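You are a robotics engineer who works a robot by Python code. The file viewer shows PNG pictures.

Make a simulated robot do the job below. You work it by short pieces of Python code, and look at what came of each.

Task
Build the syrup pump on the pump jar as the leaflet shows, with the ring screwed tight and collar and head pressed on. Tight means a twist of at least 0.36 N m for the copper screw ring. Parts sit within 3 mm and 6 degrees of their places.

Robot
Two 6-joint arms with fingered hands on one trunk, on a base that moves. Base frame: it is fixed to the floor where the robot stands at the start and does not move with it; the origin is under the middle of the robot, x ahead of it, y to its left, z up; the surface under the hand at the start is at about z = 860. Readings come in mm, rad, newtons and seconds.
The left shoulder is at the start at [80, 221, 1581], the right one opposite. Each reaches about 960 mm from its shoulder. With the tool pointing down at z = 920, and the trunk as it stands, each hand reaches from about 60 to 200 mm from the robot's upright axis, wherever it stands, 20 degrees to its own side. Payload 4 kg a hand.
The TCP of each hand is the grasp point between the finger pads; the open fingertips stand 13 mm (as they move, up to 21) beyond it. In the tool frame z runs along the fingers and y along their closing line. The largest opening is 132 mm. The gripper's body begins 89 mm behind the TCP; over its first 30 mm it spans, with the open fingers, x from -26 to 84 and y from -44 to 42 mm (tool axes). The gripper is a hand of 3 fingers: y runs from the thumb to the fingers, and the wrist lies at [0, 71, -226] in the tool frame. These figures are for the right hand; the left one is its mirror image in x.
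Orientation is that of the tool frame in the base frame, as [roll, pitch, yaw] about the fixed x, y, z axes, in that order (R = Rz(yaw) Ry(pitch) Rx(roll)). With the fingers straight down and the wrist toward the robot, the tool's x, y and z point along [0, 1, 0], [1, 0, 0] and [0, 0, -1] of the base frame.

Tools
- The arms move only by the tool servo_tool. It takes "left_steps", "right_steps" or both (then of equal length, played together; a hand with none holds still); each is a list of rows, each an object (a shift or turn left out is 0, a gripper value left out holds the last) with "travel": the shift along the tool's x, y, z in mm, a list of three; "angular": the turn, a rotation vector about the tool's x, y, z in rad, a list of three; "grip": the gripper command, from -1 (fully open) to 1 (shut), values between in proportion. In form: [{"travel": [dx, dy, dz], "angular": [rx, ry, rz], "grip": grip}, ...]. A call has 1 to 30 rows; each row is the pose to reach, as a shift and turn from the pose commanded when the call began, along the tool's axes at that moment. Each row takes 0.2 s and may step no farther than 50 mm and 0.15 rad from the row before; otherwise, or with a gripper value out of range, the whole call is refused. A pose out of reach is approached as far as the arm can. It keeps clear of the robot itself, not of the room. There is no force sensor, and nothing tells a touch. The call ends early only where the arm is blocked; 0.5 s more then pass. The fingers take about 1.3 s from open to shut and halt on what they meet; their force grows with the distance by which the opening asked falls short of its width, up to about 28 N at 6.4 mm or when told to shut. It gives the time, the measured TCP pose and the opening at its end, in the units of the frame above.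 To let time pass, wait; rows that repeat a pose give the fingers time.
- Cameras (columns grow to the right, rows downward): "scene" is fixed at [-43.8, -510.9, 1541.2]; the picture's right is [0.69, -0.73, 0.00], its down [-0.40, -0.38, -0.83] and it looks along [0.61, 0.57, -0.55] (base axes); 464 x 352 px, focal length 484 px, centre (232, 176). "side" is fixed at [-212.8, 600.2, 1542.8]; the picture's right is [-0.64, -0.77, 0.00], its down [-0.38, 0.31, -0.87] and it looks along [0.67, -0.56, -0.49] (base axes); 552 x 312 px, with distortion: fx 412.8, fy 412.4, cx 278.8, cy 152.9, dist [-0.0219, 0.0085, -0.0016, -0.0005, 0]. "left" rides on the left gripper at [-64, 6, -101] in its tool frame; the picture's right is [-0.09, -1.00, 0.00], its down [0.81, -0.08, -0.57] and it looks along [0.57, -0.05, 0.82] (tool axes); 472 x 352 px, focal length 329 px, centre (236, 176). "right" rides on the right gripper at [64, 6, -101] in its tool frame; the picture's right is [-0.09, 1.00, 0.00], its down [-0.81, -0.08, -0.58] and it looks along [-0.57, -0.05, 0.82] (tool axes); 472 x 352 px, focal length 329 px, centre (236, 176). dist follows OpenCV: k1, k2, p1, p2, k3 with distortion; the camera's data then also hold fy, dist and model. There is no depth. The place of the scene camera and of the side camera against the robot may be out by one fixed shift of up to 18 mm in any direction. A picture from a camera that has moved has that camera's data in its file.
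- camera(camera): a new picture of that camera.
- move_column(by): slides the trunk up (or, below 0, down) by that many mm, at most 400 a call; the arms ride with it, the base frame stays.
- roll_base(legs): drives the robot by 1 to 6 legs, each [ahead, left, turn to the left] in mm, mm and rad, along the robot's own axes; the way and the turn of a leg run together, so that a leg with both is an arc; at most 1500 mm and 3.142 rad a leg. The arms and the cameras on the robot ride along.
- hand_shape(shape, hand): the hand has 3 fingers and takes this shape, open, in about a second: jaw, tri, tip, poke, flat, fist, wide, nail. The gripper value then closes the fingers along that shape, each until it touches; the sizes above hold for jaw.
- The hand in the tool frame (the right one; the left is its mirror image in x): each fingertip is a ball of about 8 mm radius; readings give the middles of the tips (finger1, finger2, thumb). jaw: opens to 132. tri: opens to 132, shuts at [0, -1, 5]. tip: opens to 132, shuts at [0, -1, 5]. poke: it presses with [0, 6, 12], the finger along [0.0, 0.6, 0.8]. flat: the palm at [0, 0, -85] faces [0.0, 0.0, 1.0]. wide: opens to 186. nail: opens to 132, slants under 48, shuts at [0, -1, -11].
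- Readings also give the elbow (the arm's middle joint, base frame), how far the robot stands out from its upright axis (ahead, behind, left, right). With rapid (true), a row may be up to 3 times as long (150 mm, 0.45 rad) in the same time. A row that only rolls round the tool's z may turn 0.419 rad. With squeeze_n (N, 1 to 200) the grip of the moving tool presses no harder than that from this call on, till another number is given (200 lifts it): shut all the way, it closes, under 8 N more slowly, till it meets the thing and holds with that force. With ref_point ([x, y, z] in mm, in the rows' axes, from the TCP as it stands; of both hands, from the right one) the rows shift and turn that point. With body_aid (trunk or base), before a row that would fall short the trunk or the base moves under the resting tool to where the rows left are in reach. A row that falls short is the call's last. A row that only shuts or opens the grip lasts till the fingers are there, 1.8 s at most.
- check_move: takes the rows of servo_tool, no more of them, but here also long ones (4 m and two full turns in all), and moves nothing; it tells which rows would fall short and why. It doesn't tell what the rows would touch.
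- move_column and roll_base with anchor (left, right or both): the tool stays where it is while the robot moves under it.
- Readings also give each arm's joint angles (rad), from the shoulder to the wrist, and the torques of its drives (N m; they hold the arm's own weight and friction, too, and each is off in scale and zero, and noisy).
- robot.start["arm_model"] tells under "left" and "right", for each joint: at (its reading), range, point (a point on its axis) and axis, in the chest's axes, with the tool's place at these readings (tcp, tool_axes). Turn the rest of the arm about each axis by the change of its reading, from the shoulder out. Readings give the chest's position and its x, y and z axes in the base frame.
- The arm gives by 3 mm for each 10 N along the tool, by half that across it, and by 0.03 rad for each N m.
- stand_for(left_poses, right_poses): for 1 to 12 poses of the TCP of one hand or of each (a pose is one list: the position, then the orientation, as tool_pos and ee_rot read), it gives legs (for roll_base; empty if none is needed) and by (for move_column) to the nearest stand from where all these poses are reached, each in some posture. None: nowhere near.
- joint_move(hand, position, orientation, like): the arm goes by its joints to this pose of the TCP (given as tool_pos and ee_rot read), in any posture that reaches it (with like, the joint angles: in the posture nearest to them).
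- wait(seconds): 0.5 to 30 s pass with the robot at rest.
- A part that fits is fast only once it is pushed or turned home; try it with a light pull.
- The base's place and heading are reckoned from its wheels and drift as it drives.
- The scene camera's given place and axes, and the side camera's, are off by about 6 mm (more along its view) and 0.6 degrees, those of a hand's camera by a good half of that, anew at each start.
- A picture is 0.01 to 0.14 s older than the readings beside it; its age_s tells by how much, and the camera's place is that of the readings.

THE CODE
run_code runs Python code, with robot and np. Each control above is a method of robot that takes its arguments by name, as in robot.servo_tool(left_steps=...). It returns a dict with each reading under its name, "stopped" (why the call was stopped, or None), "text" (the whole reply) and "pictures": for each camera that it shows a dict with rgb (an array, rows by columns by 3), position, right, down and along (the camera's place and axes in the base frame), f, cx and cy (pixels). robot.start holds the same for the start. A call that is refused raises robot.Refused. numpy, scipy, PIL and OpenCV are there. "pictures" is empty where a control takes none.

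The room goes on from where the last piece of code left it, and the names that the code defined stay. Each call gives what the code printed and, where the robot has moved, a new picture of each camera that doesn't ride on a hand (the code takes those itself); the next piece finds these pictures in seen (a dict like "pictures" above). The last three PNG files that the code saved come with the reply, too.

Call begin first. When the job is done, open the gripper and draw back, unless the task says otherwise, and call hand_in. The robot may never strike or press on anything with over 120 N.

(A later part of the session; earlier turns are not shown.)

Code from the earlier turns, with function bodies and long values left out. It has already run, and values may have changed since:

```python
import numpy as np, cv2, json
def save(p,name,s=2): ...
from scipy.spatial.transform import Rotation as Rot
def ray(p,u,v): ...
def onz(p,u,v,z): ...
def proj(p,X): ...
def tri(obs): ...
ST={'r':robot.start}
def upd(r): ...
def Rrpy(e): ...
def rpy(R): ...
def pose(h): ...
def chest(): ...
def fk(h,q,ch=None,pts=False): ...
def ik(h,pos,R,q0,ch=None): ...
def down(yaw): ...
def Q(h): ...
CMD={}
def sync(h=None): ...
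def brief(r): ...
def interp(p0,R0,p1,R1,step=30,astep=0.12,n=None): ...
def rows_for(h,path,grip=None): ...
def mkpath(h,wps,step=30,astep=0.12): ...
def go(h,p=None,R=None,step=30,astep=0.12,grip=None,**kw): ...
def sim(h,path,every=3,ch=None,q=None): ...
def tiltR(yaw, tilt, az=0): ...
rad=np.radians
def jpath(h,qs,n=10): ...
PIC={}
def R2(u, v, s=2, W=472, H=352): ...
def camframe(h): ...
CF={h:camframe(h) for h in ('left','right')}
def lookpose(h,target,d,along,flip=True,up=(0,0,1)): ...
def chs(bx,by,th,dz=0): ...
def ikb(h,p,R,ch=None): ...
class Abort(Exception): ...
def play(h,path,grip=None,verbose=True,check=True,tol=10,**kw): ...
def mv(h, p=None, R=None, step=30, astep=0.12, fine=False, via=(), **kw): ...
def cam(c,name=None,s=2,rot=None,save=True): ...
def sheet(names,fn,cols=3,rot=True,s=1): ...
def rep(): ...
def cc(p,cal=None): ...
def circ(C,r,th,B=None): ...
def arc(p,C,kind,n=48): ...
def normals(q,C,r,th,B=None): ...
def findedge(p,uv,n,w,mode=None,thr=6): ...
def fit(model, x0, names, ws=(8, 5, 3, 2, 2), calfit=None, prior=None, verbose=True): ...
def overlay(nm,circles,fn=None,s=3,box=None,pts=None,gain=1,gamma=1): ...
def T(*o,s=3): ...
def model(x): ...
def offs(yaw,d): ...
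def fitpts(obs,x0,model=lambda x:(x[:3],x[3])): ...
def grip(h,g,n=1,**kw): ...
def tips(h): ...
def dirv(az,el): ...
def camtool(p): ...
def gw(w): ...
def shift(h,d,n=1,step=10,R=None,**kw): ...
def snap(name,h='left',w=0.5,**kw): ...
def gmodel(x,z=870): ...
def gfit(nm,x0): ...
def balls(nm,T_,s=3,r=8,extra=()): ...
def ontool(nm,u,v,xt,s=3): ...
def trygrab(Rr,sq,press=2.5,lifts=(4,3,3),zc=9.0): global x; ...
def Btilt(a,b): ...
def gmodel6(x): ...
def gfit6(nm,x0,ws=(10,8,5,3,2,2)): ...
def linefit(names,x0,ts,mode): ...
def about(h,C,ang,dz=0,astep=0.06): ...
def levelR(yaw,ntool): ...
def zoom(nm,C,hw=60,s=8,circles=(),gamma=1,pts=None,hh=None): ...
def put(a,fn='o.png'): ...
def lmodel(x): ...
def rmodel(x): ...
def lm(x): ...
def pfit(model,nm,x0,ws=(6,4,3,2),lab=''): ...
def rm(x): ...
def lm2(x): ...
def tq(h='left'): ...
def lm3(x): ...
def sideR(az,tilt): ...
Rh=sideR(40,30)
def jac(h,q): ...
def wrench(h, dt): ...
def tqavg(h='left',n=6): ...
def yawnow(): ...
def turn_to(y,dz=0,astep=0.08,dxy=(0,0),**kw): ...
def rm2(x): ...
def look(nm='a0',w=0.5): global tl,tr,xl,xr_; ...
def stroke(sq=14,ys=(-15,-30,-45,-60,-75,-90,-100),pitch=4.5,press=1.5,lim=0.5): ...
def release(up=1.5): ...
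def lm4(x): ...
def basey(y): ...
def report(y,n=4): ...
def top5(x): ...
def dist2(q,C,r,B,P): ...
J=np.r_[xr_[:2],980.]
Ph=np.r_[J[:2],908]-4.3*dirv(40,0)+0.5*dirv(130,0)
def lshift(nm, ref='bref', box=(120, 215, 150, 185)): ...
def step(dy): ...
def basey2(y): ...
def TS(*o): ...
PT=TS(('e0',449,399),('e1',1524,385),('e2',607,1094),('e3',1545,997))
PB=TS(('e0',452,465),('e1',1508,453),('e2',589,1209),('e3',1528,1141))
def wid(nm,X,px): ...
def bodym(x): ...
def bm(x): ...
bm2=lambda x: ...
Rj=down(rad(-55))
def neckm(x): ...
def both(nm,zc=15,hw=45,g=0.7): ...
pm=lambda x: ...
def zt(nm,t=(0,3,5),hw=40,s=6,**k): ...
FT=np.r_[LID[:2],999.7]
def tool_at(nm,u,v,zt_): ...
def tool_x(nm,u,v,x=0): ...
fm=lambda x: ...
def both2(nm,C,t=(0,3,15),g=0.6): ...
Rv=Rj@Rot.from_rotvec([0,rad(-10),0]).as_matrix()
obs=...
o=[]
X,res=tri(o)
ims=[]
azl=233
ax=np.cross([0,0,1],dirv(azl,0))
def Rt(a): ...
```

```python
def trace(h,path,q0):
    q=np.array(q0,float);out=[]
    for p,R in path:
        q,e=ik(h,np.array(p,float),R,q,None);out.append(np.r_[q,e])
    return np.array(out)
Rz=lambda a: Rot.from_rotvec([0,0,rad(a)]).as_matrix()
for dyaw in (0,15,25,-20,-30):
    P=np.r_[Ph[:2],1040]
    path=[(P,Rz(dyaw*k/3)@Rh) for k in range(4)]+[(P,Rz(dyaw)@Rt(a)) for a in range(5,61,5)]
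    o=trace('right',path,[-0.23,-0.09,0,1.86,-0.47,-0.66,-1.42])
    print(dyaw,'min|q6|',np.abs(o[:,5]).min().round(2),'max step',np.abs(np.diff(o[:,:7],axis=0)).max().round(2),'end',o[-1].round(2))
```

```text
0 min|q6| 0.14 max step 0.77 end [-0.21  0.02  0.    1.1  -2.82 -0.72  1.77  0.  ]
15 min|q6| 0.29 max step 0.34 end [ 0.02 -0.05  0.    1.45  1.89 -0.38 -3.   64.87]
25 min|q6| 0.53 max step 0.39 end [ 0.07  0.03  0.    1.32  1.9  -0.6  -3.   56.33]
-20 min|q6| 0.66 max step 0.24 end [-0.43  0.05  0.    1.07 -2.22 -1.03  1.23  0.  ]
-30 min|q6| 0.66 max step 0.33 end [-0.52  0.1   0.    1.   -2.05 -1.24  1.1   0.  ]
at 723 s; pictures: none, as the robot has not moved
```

```python
PARK=pose('right');PARKC=CMD['right']
mv('left',[575,-130,1110],down(rad(-60)),via=[([630,-250,1100],Rj)],step=25)
pre=Ph-85*dirv(40,0)+[0,0,25]
mv('right',pre,Rh,step=20)
mv('right',Ph,Rh,step=12)
snap('r1');cam('right','r1r',save=False)
sheet(['r1','r1r'],'z.png',cols=2,s=2)
```

```text
left at [ 574.4 -127.4 1109. ] rpy [-179.85   -0.23  -59.82] err [-0.6  2.6 -1. ] aerr [-0.12 -0.24  0.18] w 49.7 t 725.2
right at [ 556.7 -293.3  933.4] rpy [ 179.91   60.16 -140.2 ] err [ 0.53 -0.02  0.4 ] aerr [ 0.14 -0.09 -0.12] w 131.8 t 726.8
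right at [ 621.6 -239.6  906.9] rpy [-179.97   60.05 -140.26] err [ 0.32 -0.96 -1.1 ] aerr [ 0.02 -0.05 -0.29] w 131.8 t 728.9
at 729 s; pictures: scene, side, z.png
```

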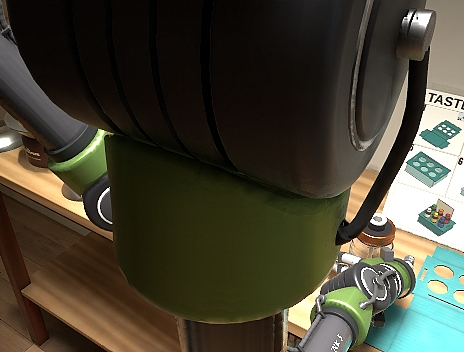

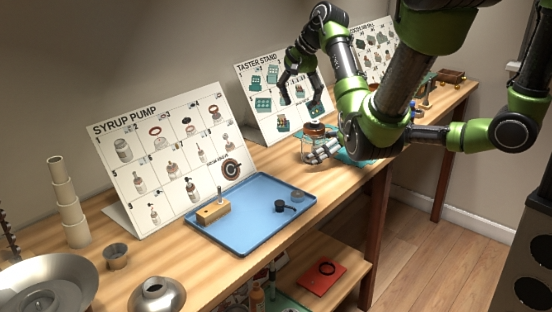

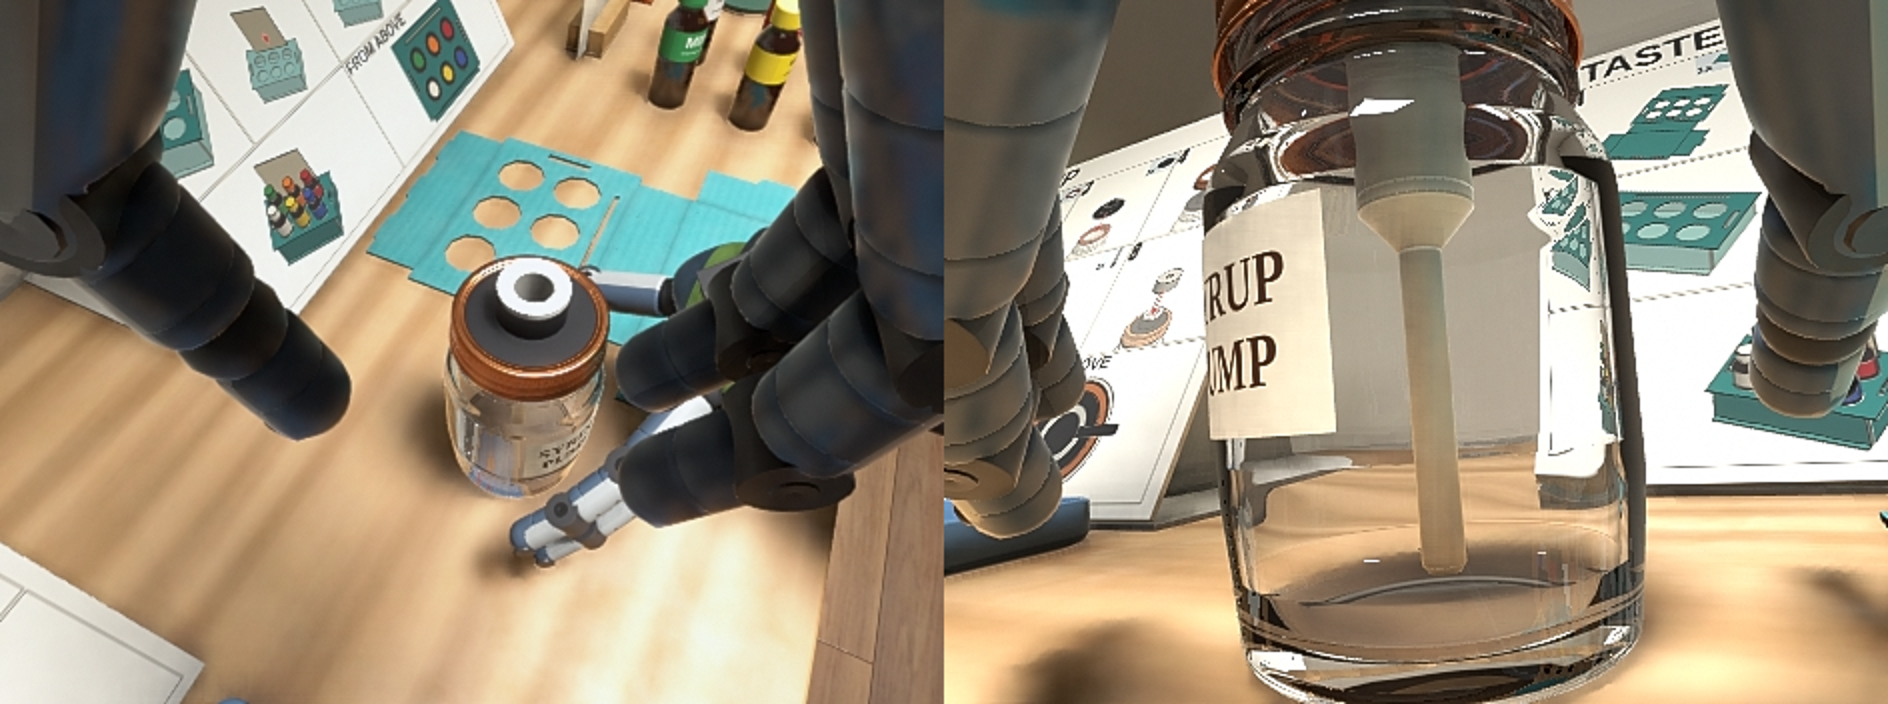

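```python
r=grip('right',1,squeeze_n=5);print(r['right_gripper_width'],tips('right'))
r=grip('right',1,n=3,squeeze_n=24);print(r['right_gripper_width'],tips('right'))
snap('r2');cam('right','r2r',save=False)
shift('right',[0,0,10],step=3)
snap('r3');cam('right','r3r',save=False)
sheet(['r2','r2r','r3','r3r'],'z.png',cols=2,s=1.5)
```

```text
73.9 [[ 11.9  44.2   5.8]
 [-11.9  44.5   4.7]
 [ -0.2 -47.    4. ]]
70.2 [[ 11.9  42.9   5.4]
 [-11.8  43.3   5.3]
 [  0.1 -43.4   4.4]]
right at [ 621.1 -239.5  915.5] rpy [ 179.85   60.05 -140.43] err [-0.18 -0.86 -2.5 ] aerr [ 0.09  0.01 -0.3 ] w 70.2 t 735.2
at 736 s; pictures: scene, side, z.png
```

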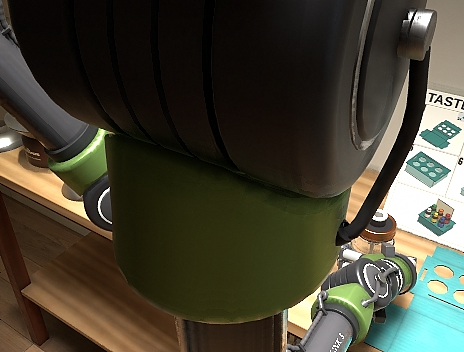

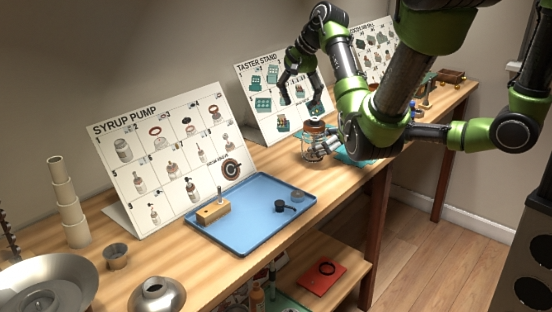

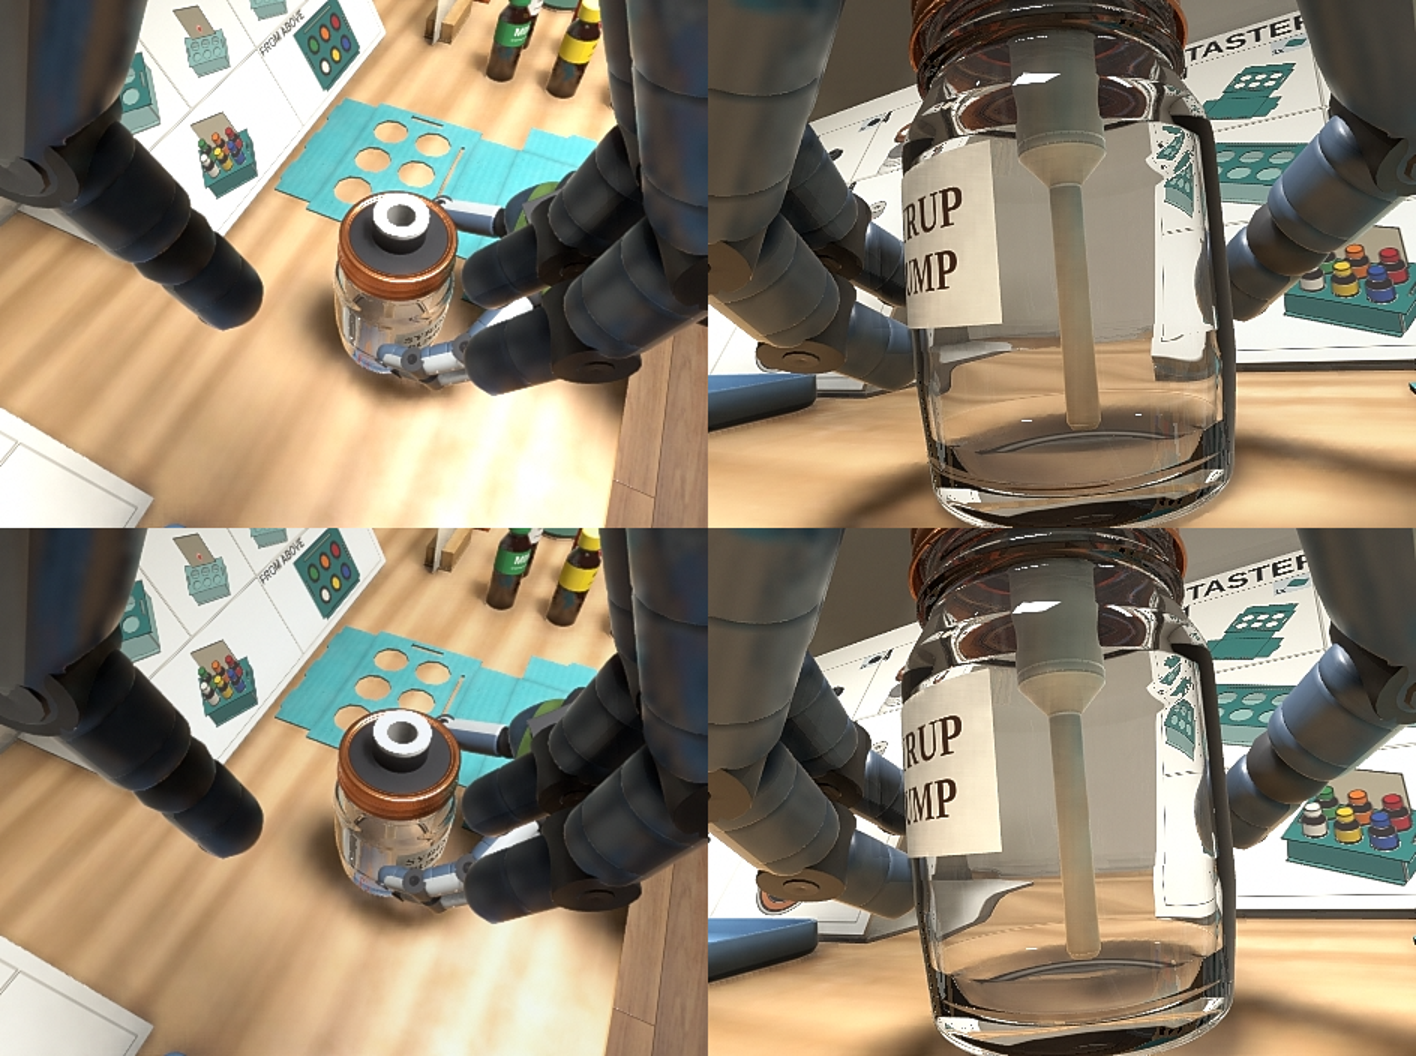

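```python
mv('left',[540,-80,1150],down(rad(-60)),step=25)
P1=np.r_[Ph[:2]-[15,0],1025]
play('right',mkpath('right',[(np.r_[Ph[:2],960],Rh),(P1,Rz(-20)@Rh)],step=10,astep=0.05))
play('right',mkpath('right',[(P1,Rz(-20)@Rt(30))],step=10,astep=0.05))
print(Q('right'),ST['r']['right_gripper_width'])
snap('r4');cam('right','r4r',save=False)
sheet(['r4','r4r'],'z.png',cols=2,s=1.5)
```

```text
left at [ 540.2  -77.7 1148.5] rpy [-179.85   -0.23  -59.82] err [ 0.2  2.3 -1.5] aerr [-0.12 -0.24  0.18] w 49.7 t 736.8
right at [ 605.6 -240.6 1022.2] rpy [ 179.56   59.93 -160.43] err [-0.68 -1.96 -2.8 ] aerr [ 0.18  0.14 -0.05] w 70.2 t 739.9
right at [ 605.3 -240.4 1022.2] rpy [ 97.4   83.65 118.95] err [-0.98 -1.76 -2.8 ] aerr [-0.22  0.11 -0.18] w 69.5 t 742.6
[-0.44 -0.17  0.    1.59 -1.62 -0.76  0.21] 69.5
at 743 s; pictures: scene, side, z.png
```

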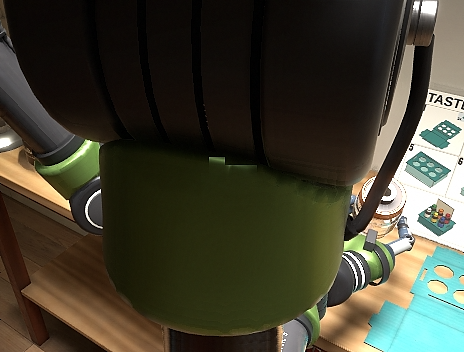

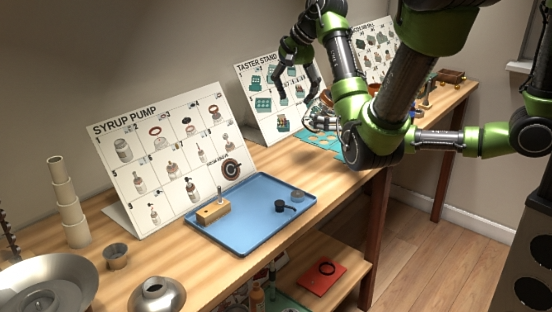

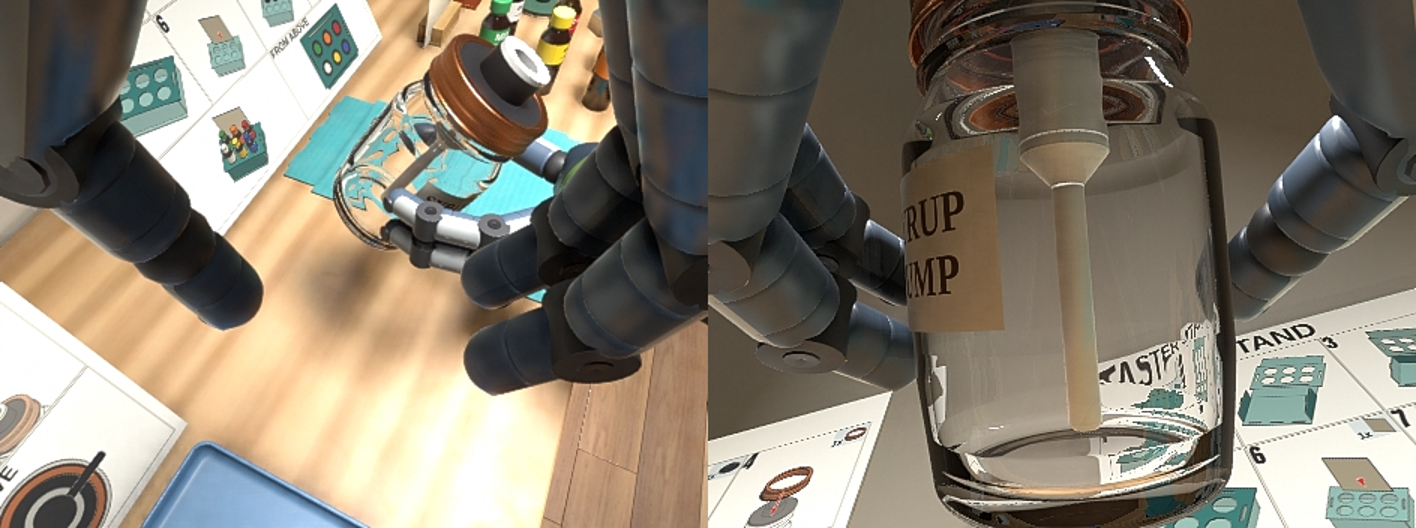

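```python
play('right',mkpath('right',[(P1,Rz(-20)@Rt(55))],step=10,astep=0.06))
upd(robot.wait(seconds=0.5));cam('right','r5r',save=False);cam('left','r5',save=False)
play('right',mkpath('right',[(P1,Rz(-20)@Rt(0))],step=10,astep=0.05))
play('right',mkpath('right',[(np.r_[Ph[:2],960],Rh),(np.r_[Ph[:2],920],Rh)],step=10,astep=0.05))
snap('r6');cam('right','r6r',save=False);print(ST['r']['right_gripper_width'])
sheet(['r5','r5r','r3r','r6r'],'z.png',cols=2,s=1.5)
```

```text
right at [ 605.7 -240.2 1022.7] rpy [24.12 63.6  47.5 ] err [-0.58 -1.56 -2.3 ] aerr [-0.1  -0.13  0.17] w 69.9 t 745.3
right at [ 606.  -240.1 1024.5] rpy [ 179.91   59.76 -160.26] err [-0.28 -1.46 -0.5 ] aerr [-0.04  0.24 -0.18] w 69.8 t 750.3
right at [ 621.2 -240.3  918.6] rpy [-179.51   60.05 -139.52] err [-0.08 -1.66 -1.4 ] aerr [-0.16 -0.19  0.06] w 69.8 t 753.1
69.8
at 754 s; pictures: scene, side, z.png
```

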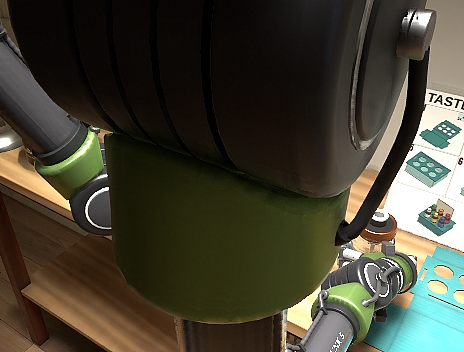

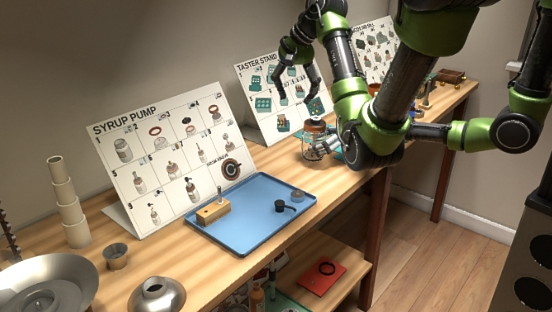

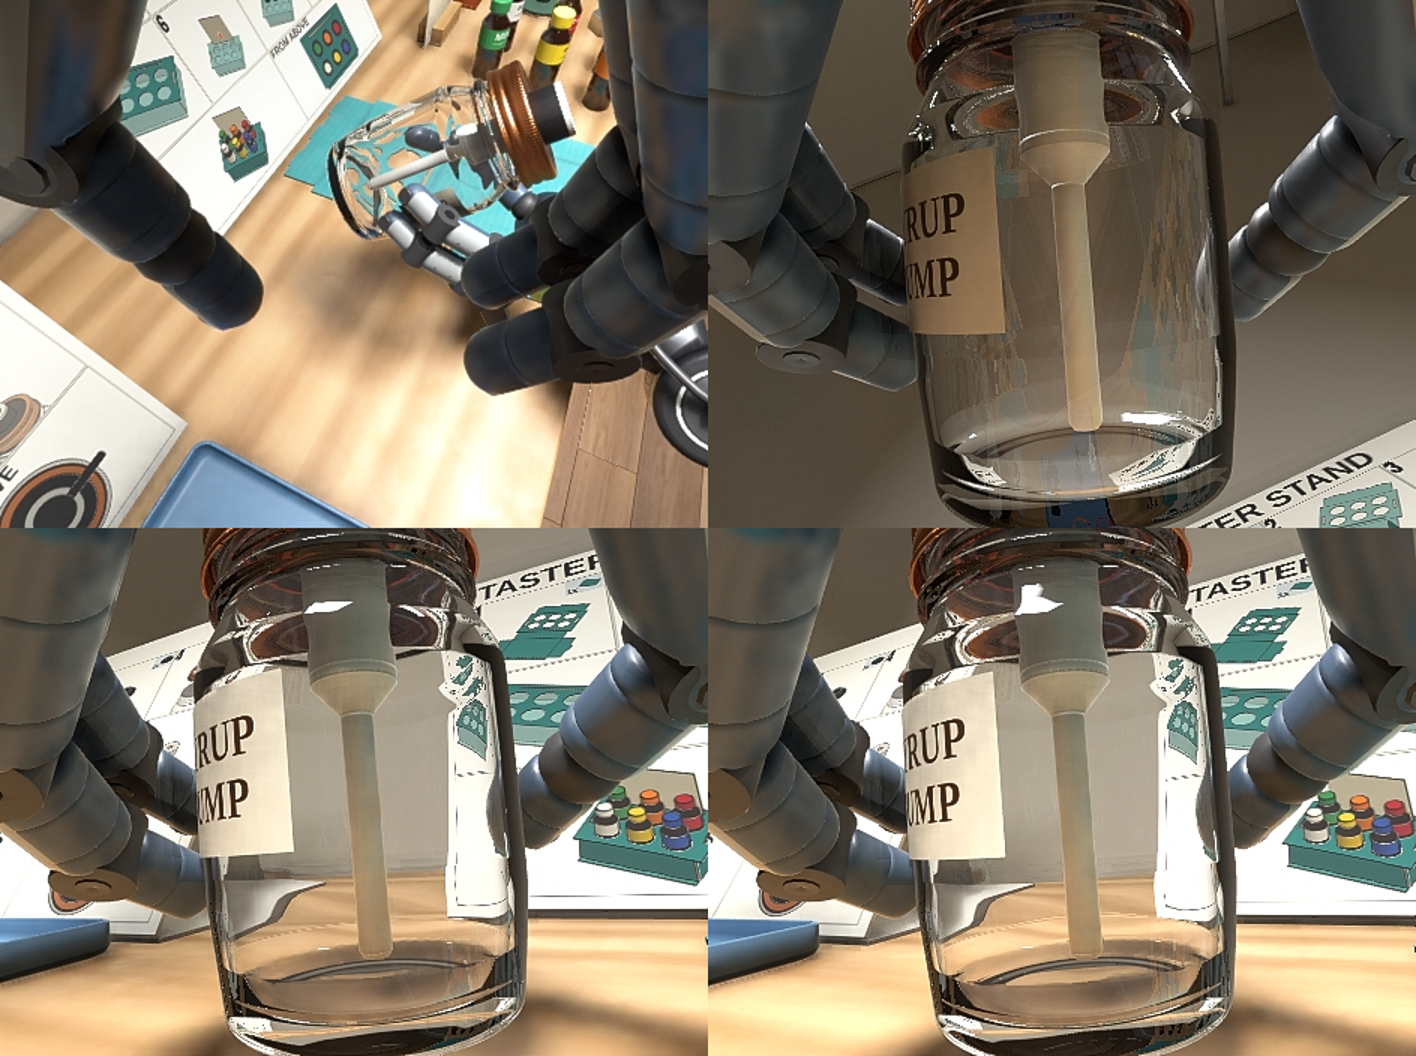

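```python
t,C=CF['left']
Pv=FT+[0,0,178]-Rj[:,0]*12-Rv@t
mv('left',Pv,Rv,via=[([620,-230,1110],Rj)],step=25)
snap('r7')
put(np.hstack([overlay('r7',[],s=2),zoom('r7',FT+[0,0,11],hw=44,s=8,gamma=0.5)]),'z.png')
```

```text
left at [ 648.8 -262.6 1069. ] rpy [179.97  10.2  -55.  ] err [-0.63 -2.29  1.32] aerr [0.14 0.14 0.  ] w 49.7 t 756.3
at 757 s; pictures: scene, side, z.png
```

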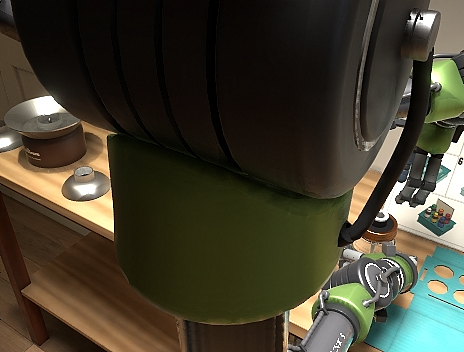

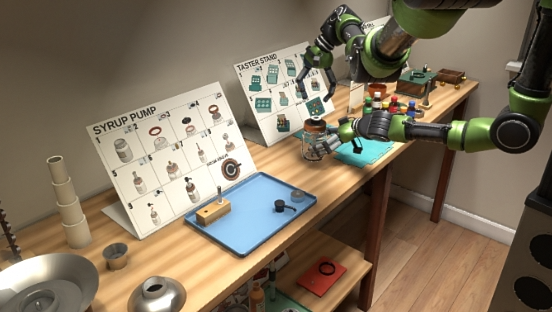

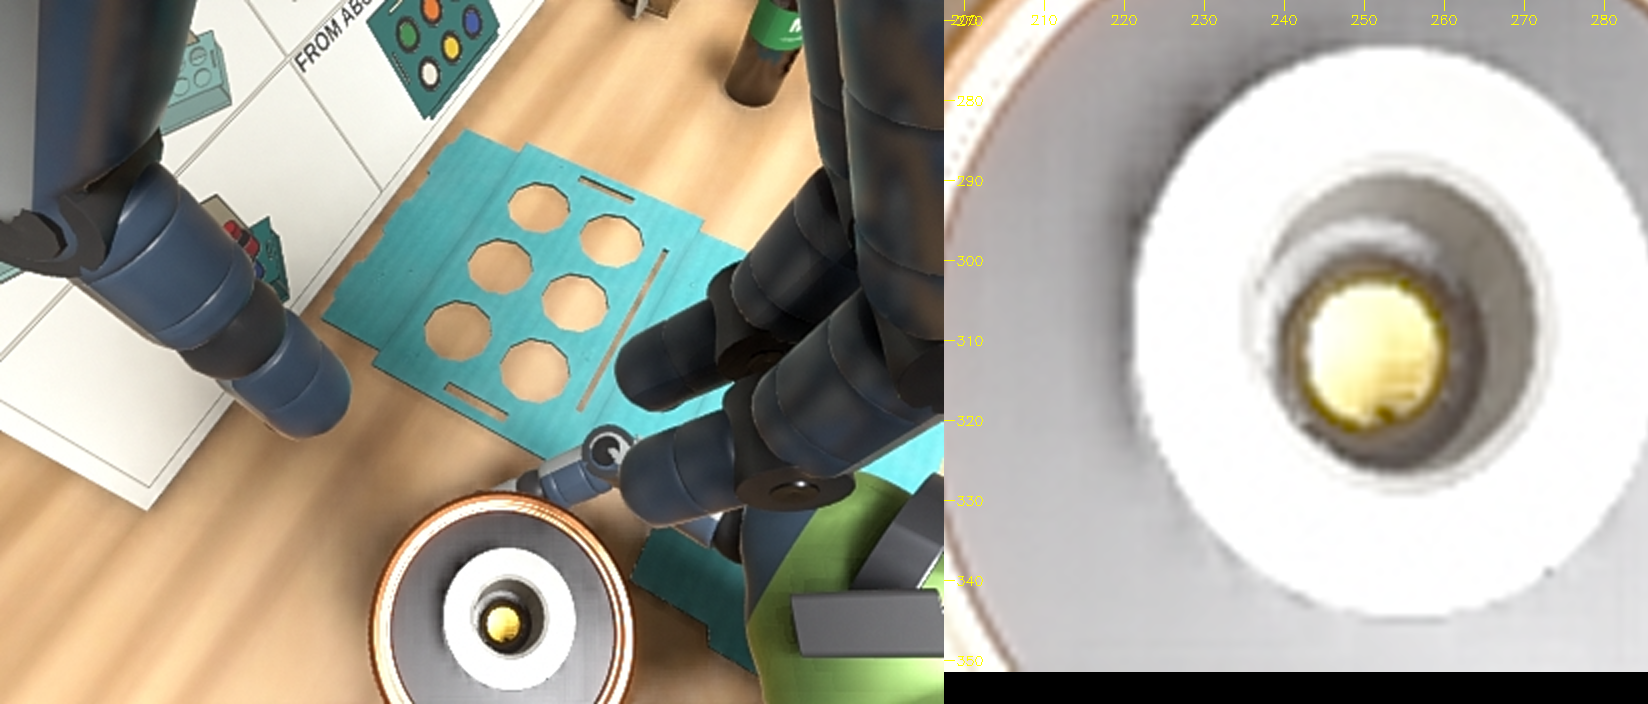

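```python
shift('right',[0,0,-10],step=2.5)
shift('right',[0,0,-2],step=1)
cam('right','r8r',save=False)
r=grip('right',gw(76),n=2,squeeze_n=24);r=grip('right',gw(90),n=2);r=grip('right',-1)
cam('right','r9r',save=False)
mv('right',pre,Rh,step=12)
mv('right',*PARKC,step=20)
Pv=FT+[0,0,165]-Rj[:,0]*12-Rv@t
mv('left',Pv,Rv,step=25)
snap('r10');cam('right','r10r',save=False)
sheet(['r8r','r9r','r10','r10r'],'z.png',cols=2,s=1.5)
```

```text
right at [ 620.5 -240.6  908.1] rpy [-179.68   60.05 -139.69] err [-0.78 -1.96 -1.9 ] aerr [-0.09 -0.14  0.04] w 69.8 t 758.1
right at [ 621.5 -239.9  906.8] rpy [-179.51   60.05 -139.52] err [ 0.22 -1.26 -1.2 ] aerr [-0.16 -0.19  0.06] w 69.8 t 758.8
right at [ 555.2 -294.5  935. ] rpy [-179.91   59.99 -139.92] err [-0.97 -1.22  2.  ] aerr [-0.04 -0.02  0.  ] w 130.7 t 763.7
right at [ 527.7 -300.7 1020.7] rpy [-175.1    44.69 -138.14] err [-2.1 -0.4 -1.2] aerr [ 0.16  0.3  -0.14] w 130.7 t 765.3
left at [ 650.1 -262.5 1054.6] rpy [179.97  10.2  -55.  ] err [ 0.67 -2.19 -0.08] aerr [0.14 0.14 0.  ] w 49.7 t 766.1
at 767 s; pictures: scene, side, z.png
```

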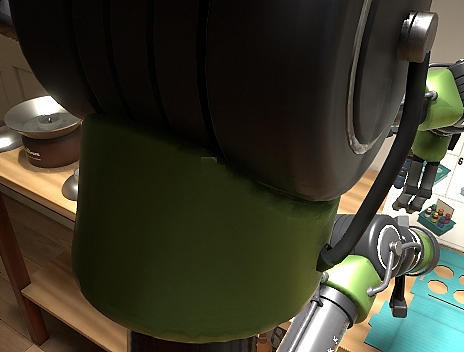

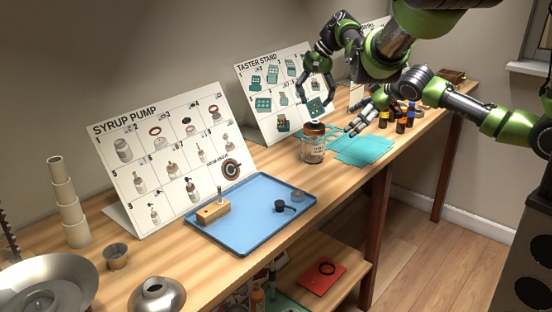

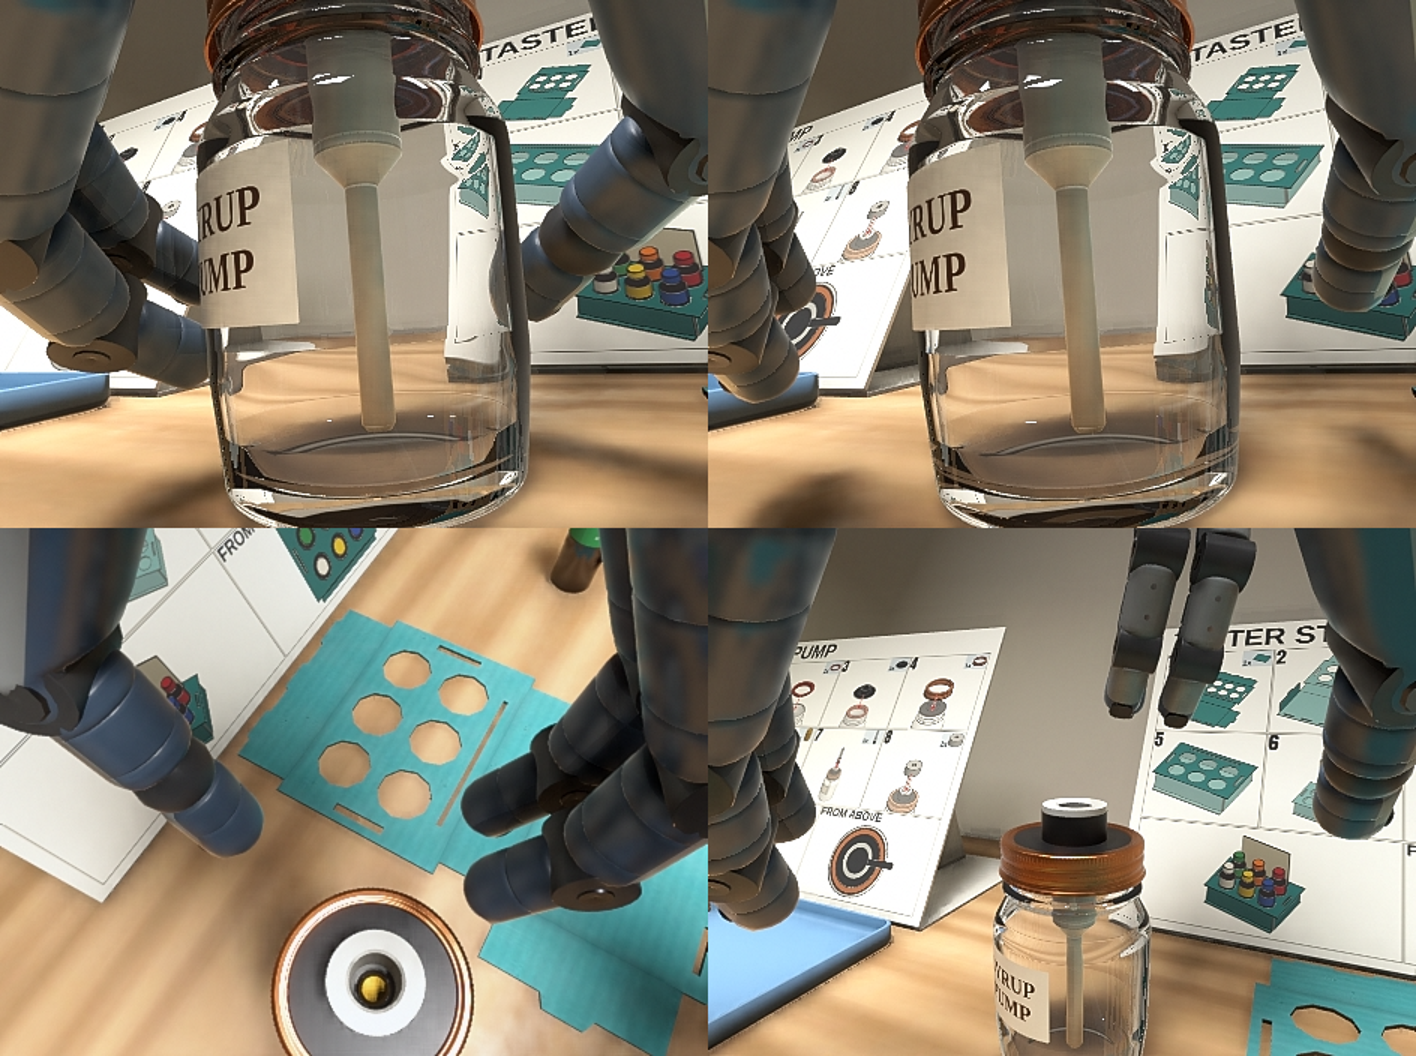

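```python
for k,(dx,dy) in enumerate([(-15,-14),(-15,14)]):
    Pk=FT+[0,0,160]+Rj[:,0]*dx+Rj[:,1]*dy-Rv@t
    mv('left',Pk,Rv,step=15);snap(f'q{k}')
flm=lambda x:[(np.array([x[0],x[1],999.7]),15.1,'far',None),(np.array([x[0],x[1],998.7]),7.95,'all',None)]
xs=[]
for n in ('r10','q0','q1'):
    x=fit(flm,FT[:2],[n],ws=(7,4,3,2));xs.append(x);print(x)
put(np.hstack([zoom(n,np.r_[x,999.7],hw=22,s=12,gamma=0.7,circles=[(np.r_[x,999.7-38.5],4.5)]) for n,x in zip(('r10','q0','q1'),xs)]),'z.png')
```

```text
left at [ 656.8 -249.  1049.5] rpy [179.97  10.08 -55.  ] err [-2.38  0.82 -0.18] aerr [0.05 0.08 0.  ] w 49.7 t 767.5
left at [ 636.9 -264.2 1048.4] rpy [-179.91   10.08  -55.  ] err [ 0.66  1.68 -1.28] aerr [ 0.12 -0.03 -0.02] w 49.7 t 769.1
med res {'r10': 0.28}
[ 624.27 -239.89]
med res {'q0': 0.96}
[ 627.38 -233.65]
med res {'q1': 0.29}
[ 625.37 -237.51]
at 770 s; pictures: scene, side, z.png
```

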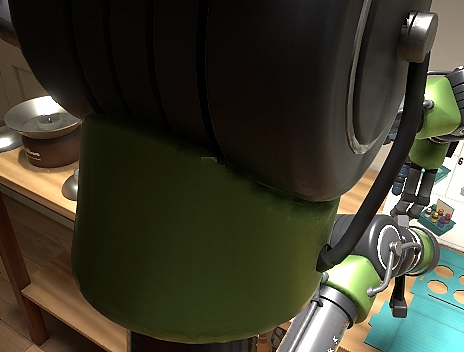

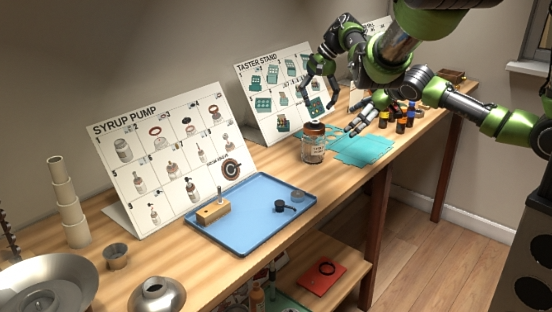

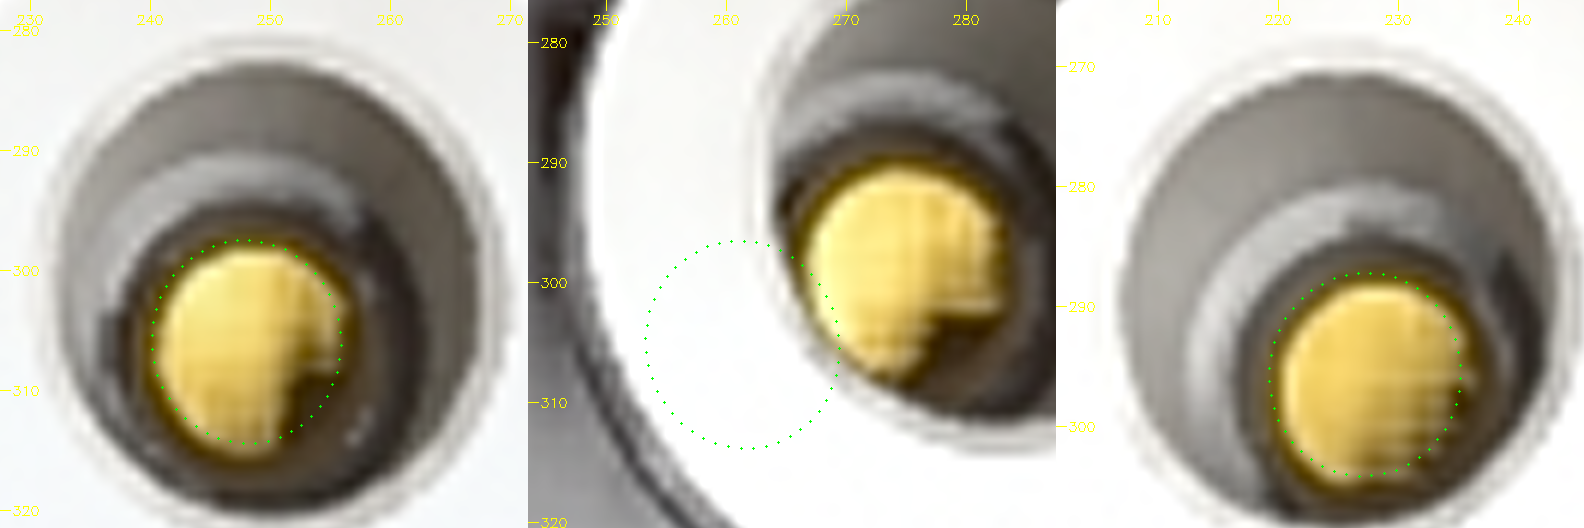

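```python
FT=np.array([624.8,-238.4,999.7]);NK=FT-[0,0,2.9]
def horR(az,dn,up=True):
    z=dirv(az,-dn);y=dirv(az+90,0) if up else dirv(az-90,0);return np.c_[np.cross(y,z),y,z]
print(horR(0,10))
def ikm(h,p,R):
    sols=[]
    rng=np.random.default_rng(0)
    for k in range(25):
        q0=np.array([rng.uniform(-.6,.6),rng.uniform(-.3,.6),0,rng.uniform(1,2),rng.uniform(-2.5,2.5),rng.uniform(-1.5,1.5),rng.uniform(-2.5,2.5)])
        q,e=ik(h,np.array(p,float),R,q0,None)
        if e<0.05 and not any(np.abs(q-s).max()<0.05 for s in sols): sols.append(q)
    return [np.round(s,2) for s in sols]
for az in (10,-10,-30):
    print('block',az,ikm('left',[572,150,927],horR(az,10)))
for az in (-30,-45,-55):
    for z in (1030,1080): print('jar',az,z,ikm('left',[622,-235,z],horR(az,10)))
print(Q('left'))
```

```text
[[-0.17  0.    0.98]
 [ 0.    1.    0.  ]
 [-0.98  0.   -0.17]]
block 10 [array([ 0.46, -0.16,  0.  ,  1.36, -1.48,  0.99,  2.9 ]), array([ 0.46, -0.16,  0.  ,  1.36,  1.66, -0.99, -0.25])]
block -10 [array([ 0.63,  0.01,  0.  ,  1.18, -1.67,  1.47,  2.89]), array([ 0.63,  0.01,  0.  ,  1.18,  1.47, -1.47, -0.26])]
block -30 [array([ 0.68,  0.26,  0.  ,  0.86, -1.85,  1.82,  2.75]), array([ 0.68,  0.26,  0.  ,  0.86,  1.29, -1.82, -0.4 ])]
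jar -30 1030 [array([-0.3 ,  0.05,  0.  ,  1.46,  1.46, -0.93,  0.13])]
jar -30 1080 [array([-0.3 ,  0.03,  0.  ,  1.62,  1.35, -0.95,  0.31]), array([-0.3 ,  0.03,  0.  ,  1.62, -1.79,  0.95, -2.83])]
jar -45 1030 [array([-0.19,  0.16,  0.  ,  1.32,  1.46, -1.29,  0.06])]
jar -45 1080 [array([-0.19,  0.14,  0.  ,  1.49,  1.42, -1.31,  0.21]), array([-0.19,  0.14,  0.  ,  1.49, -1.72,  1.31, -2.93])]
jar -55 1030 [array([-0.15,  0.26,  0.  ,  1.18,  1.45, -1.51, -0.01])]
jar -55 1080 [array([-0.15,  0.24,  0.  ,  1.36,  1.44, -1.53,  0.15]), array([-0.14,  0.24,  0.  ,  1.36, -1.7 ,  1.53, -2.99])]
[-0.66  0.81  0.    0.88 -0.71 -1.59 -1.99]
at 770 s; pictures: none, as the robot has not moved
```

```python
Ra=down(rad(-25));Pa=np.array([480,40,1090.])
qa,e=ikb('left',Pa,Ra);print(qa,e)
Rq=horR(5,10);Pq=np.array([500,143,1040.])
qb,e=ik('left',Pq,Rq,np.array([0.46,-0.16,0,1.36,1.66,-0.99,-0.25]),None);print(qb,e)
for s in np.linspace(0,1,11):
    o=fk('left',qa+(qb-qa)*s);print(round(s,1),o[0],o[1][:,2])
```

```text
[-0.21  0.11  0.    2.13 -0.73 -1.94 -2.18] 2.4492730226510274e-13
[ 0.65 -0.39  0.    1.89  1.45 -1.26  0.08] 6.63744699918095e-13
0.0 [ 480.   40. 1090.] [ 0.  0. -1.]
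0.1 [ 491.71   27.99 1058.41] [ 0.08 -0.2  -0.98]
0.2 [ 500.32   13.41 1036.6 ] [ 0.18 -0.4  -0.9 ]
0.3 [ 507.89    0.46 1025.77] [ 0.3  -0.56 -0.77]
0.4 [ 515.69   -6.36 1025.02] [ 0.45 -0.66 -0.6 ]
0.5 [ 523.63   -3.33 1031.5 ] [ 0.6  -0.68 -0.42]
0.6 [ 530.21   11.46 1041.05] [ 0.75 -0.6  -0.26]
0.7 [ 533.03   37.39 1049.25] [ 0.88 -0.46 -0.14]
0.8 [ 529.64   71.32 1052.57] [ 0.96 -0.26 -0.09]
0.9 [ 518.59  108.29 1049.31] [ 0.99 -0.07 -0.11]
1.0 [ 500.  143. 1040.] [ 0.98  0.09 -0.17]
at 770 s; pictures: none, as the robot has not moved
```

```python
mv('left',Pa,Ra,via=[([610,-200,1100],Rj)],step=30)
def jpath(h,qa,qb,n): return [fk(h,qa+(qb-qa)*s)[:2] for s in np.linspace(0,1,n+1)[1:]]
QA,QB=qa.copy(),qb.copy()
play('left',jpath('left',qa,qb,30))
print(Q('left'))
grip('left',gw(36),squeeze_n=5)
mv('left',[520,145,965],Rq,step=20)
snap('u1');overlay('u1',[(PT,4.55),(PB,8.1)],'z.png',s=2)
```

```text
left at [ 482.1   40.1 1088.5] rpy [179.51  -0.11 -25.32] err [ 2.1  0.1 -1.5] aerr [-0.49  0.11 -0.33] w 49.7 t 773.6
Traceback (most recent call last):
  File "code132", line 4, in <module>
    play('left',jpath('left',qa,qb,30))
    ~~~~^^^^^^^^^^^^^^^^^^^^^^^^^^^^^^^
  File "code13", line 9, in play
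    if 'every row is in reach' not in t: raise Abort('NOT IN REACH: '+t)
                                         ^^^^^^^^^^^^^^^^^^^^^^^^^^^^^^^
Abort: NOT IN REACH: left hand would fall short: row 28, 29, 30 (row 28: joint 5 at its end (1 is at the shoulder); short by 11.0 mm and 4.904 rad; another posture of the arm reaches the last pose; with body_aid the robot looks for a place from which the rows are in reach)
left fingertips at the last pose, as now bent (base frame): [[506.0, 175.0, 1049.0], [502.0, 175.0, 1026.0], [509.0, 108.0, 1038.0]]
at 774 s; pictures: scene, side
```

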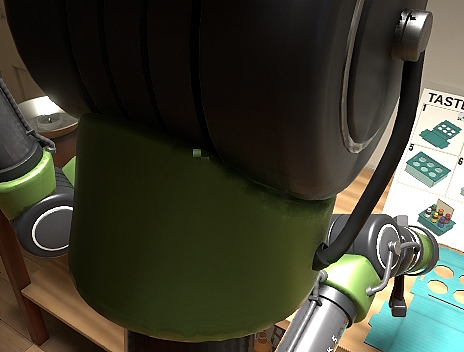

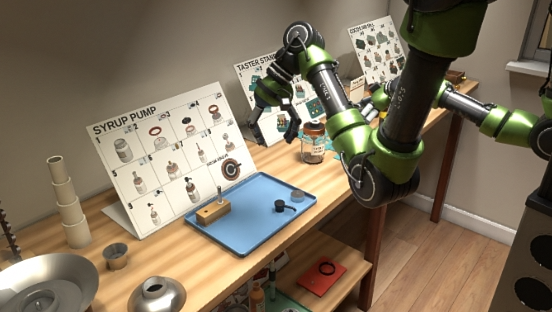

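```python
pp=jpath('left',qa,qb,30)
for i in (0,10,20):
    play('left',pp[i:i+10]);print(Q('left'))
grip('left',gw(36),squeeze_n=5)
mv('left',[520,145,965],Rq,step=20)
snap('u1');overlay('u1',[(PT,4.55),(PB,8.1)],'z.png',s=2)
```

```text
left at [ 511.5   -3.5 1024.9] rpy [137.68 -15.47  13.18] err [1.07 0.33 0.54] aerr [-0.33  0.28 -0.04] w 49.8 t 776.1
[ 0.07 -0.06  0.    2.06  0.   -1.72 -1.42]
left at [ 535.3   26.5 1046.1] rpy [100.78  21.66  62.57] err [ 2.66 -0.05 -0.65] aerr [-0.24  0.2  -0.07] w 49.8 t 778.6
[ 0.36 -0.22  0.    1.97  0.73 -1.5  -0.67]
left at [ 501.5  144.  1040. ] rpy [-177.62   79.7  -172.75] err [1.52 2.11 0.28] aerr [-0.4   0.29 -0.09] w 49.8 t 781.2
[ 0.65 -0.39  0.    1.9   1.45 -1.26  0.09]
left at [519.1 143.5 964.5] rpy [ 179.85   80.39 -175.27] err [-0.9 -1.5 -0.5] aerr [ 0.06 -0.38 -0.12] w 37.4 t 783.5
at 784 s; pictures: scene, side, z.png
```

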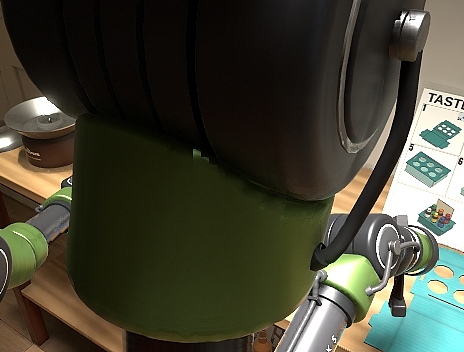

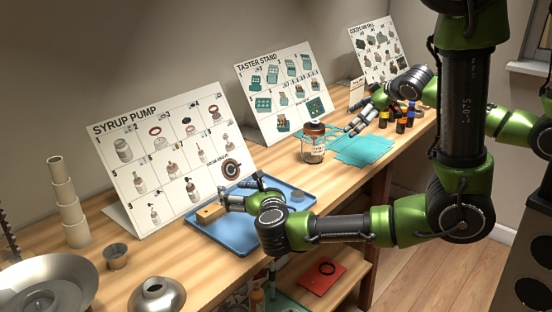

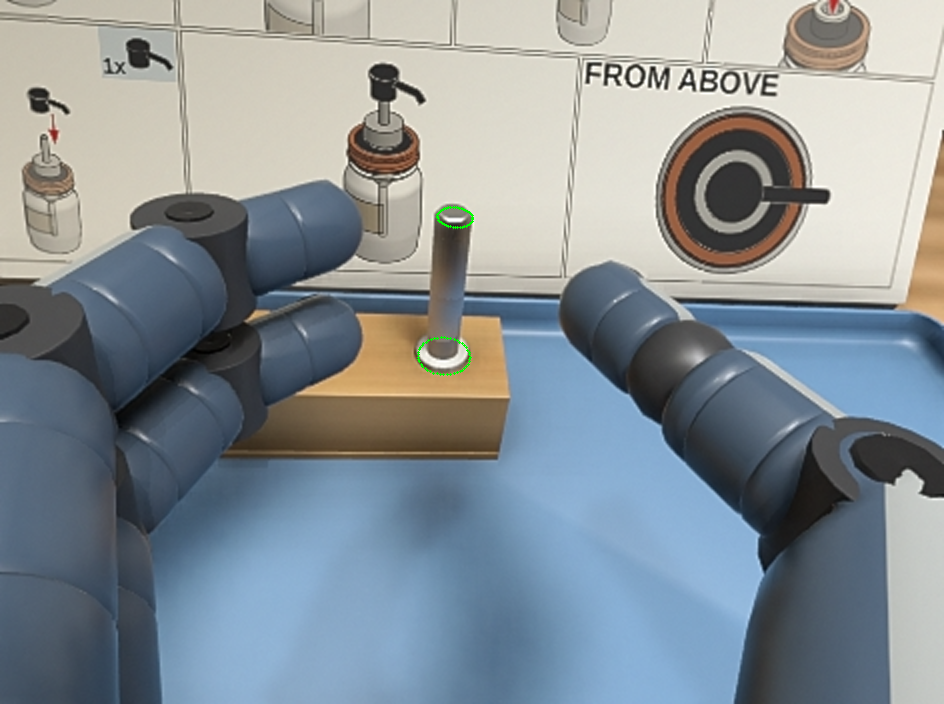

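```python
Crod=PB+(PT-PB)*(927-PB[2])/(PT[2]-PB[2])
Pg=Crod-Rq@np.array([0,-0.5,4.7])
grip('left',gw(26),squeeze_n=5)
mv('left',Pg,Rq,via=[(Pg-Rq[:,2]*35,Rq)],step=10)
snap('u2')
def rodm(x): return [(np.array([x[0],x[1],946.5]),3.6,'all',None),(np.array([x[2],x[3],896.2]),7.9,(120,240),None)]
overlay('u2',[(PT,4.55),(PB,8.1)],'z.png',s=3)
P,R=camtool(PIC['u2']);print(R.T@(Crod-P))
```

```text
left at [572.9 150.6 927.1] rpy [ 179.85   79.58 -175.21] err [ 1.72  0.15 -0.72] aerr [-0.01  0.42 -0.06] w 26.6 t 787.0
[-3.17 -0.25  4.36]
at 788 s; pictures: scene, side, z.png
```

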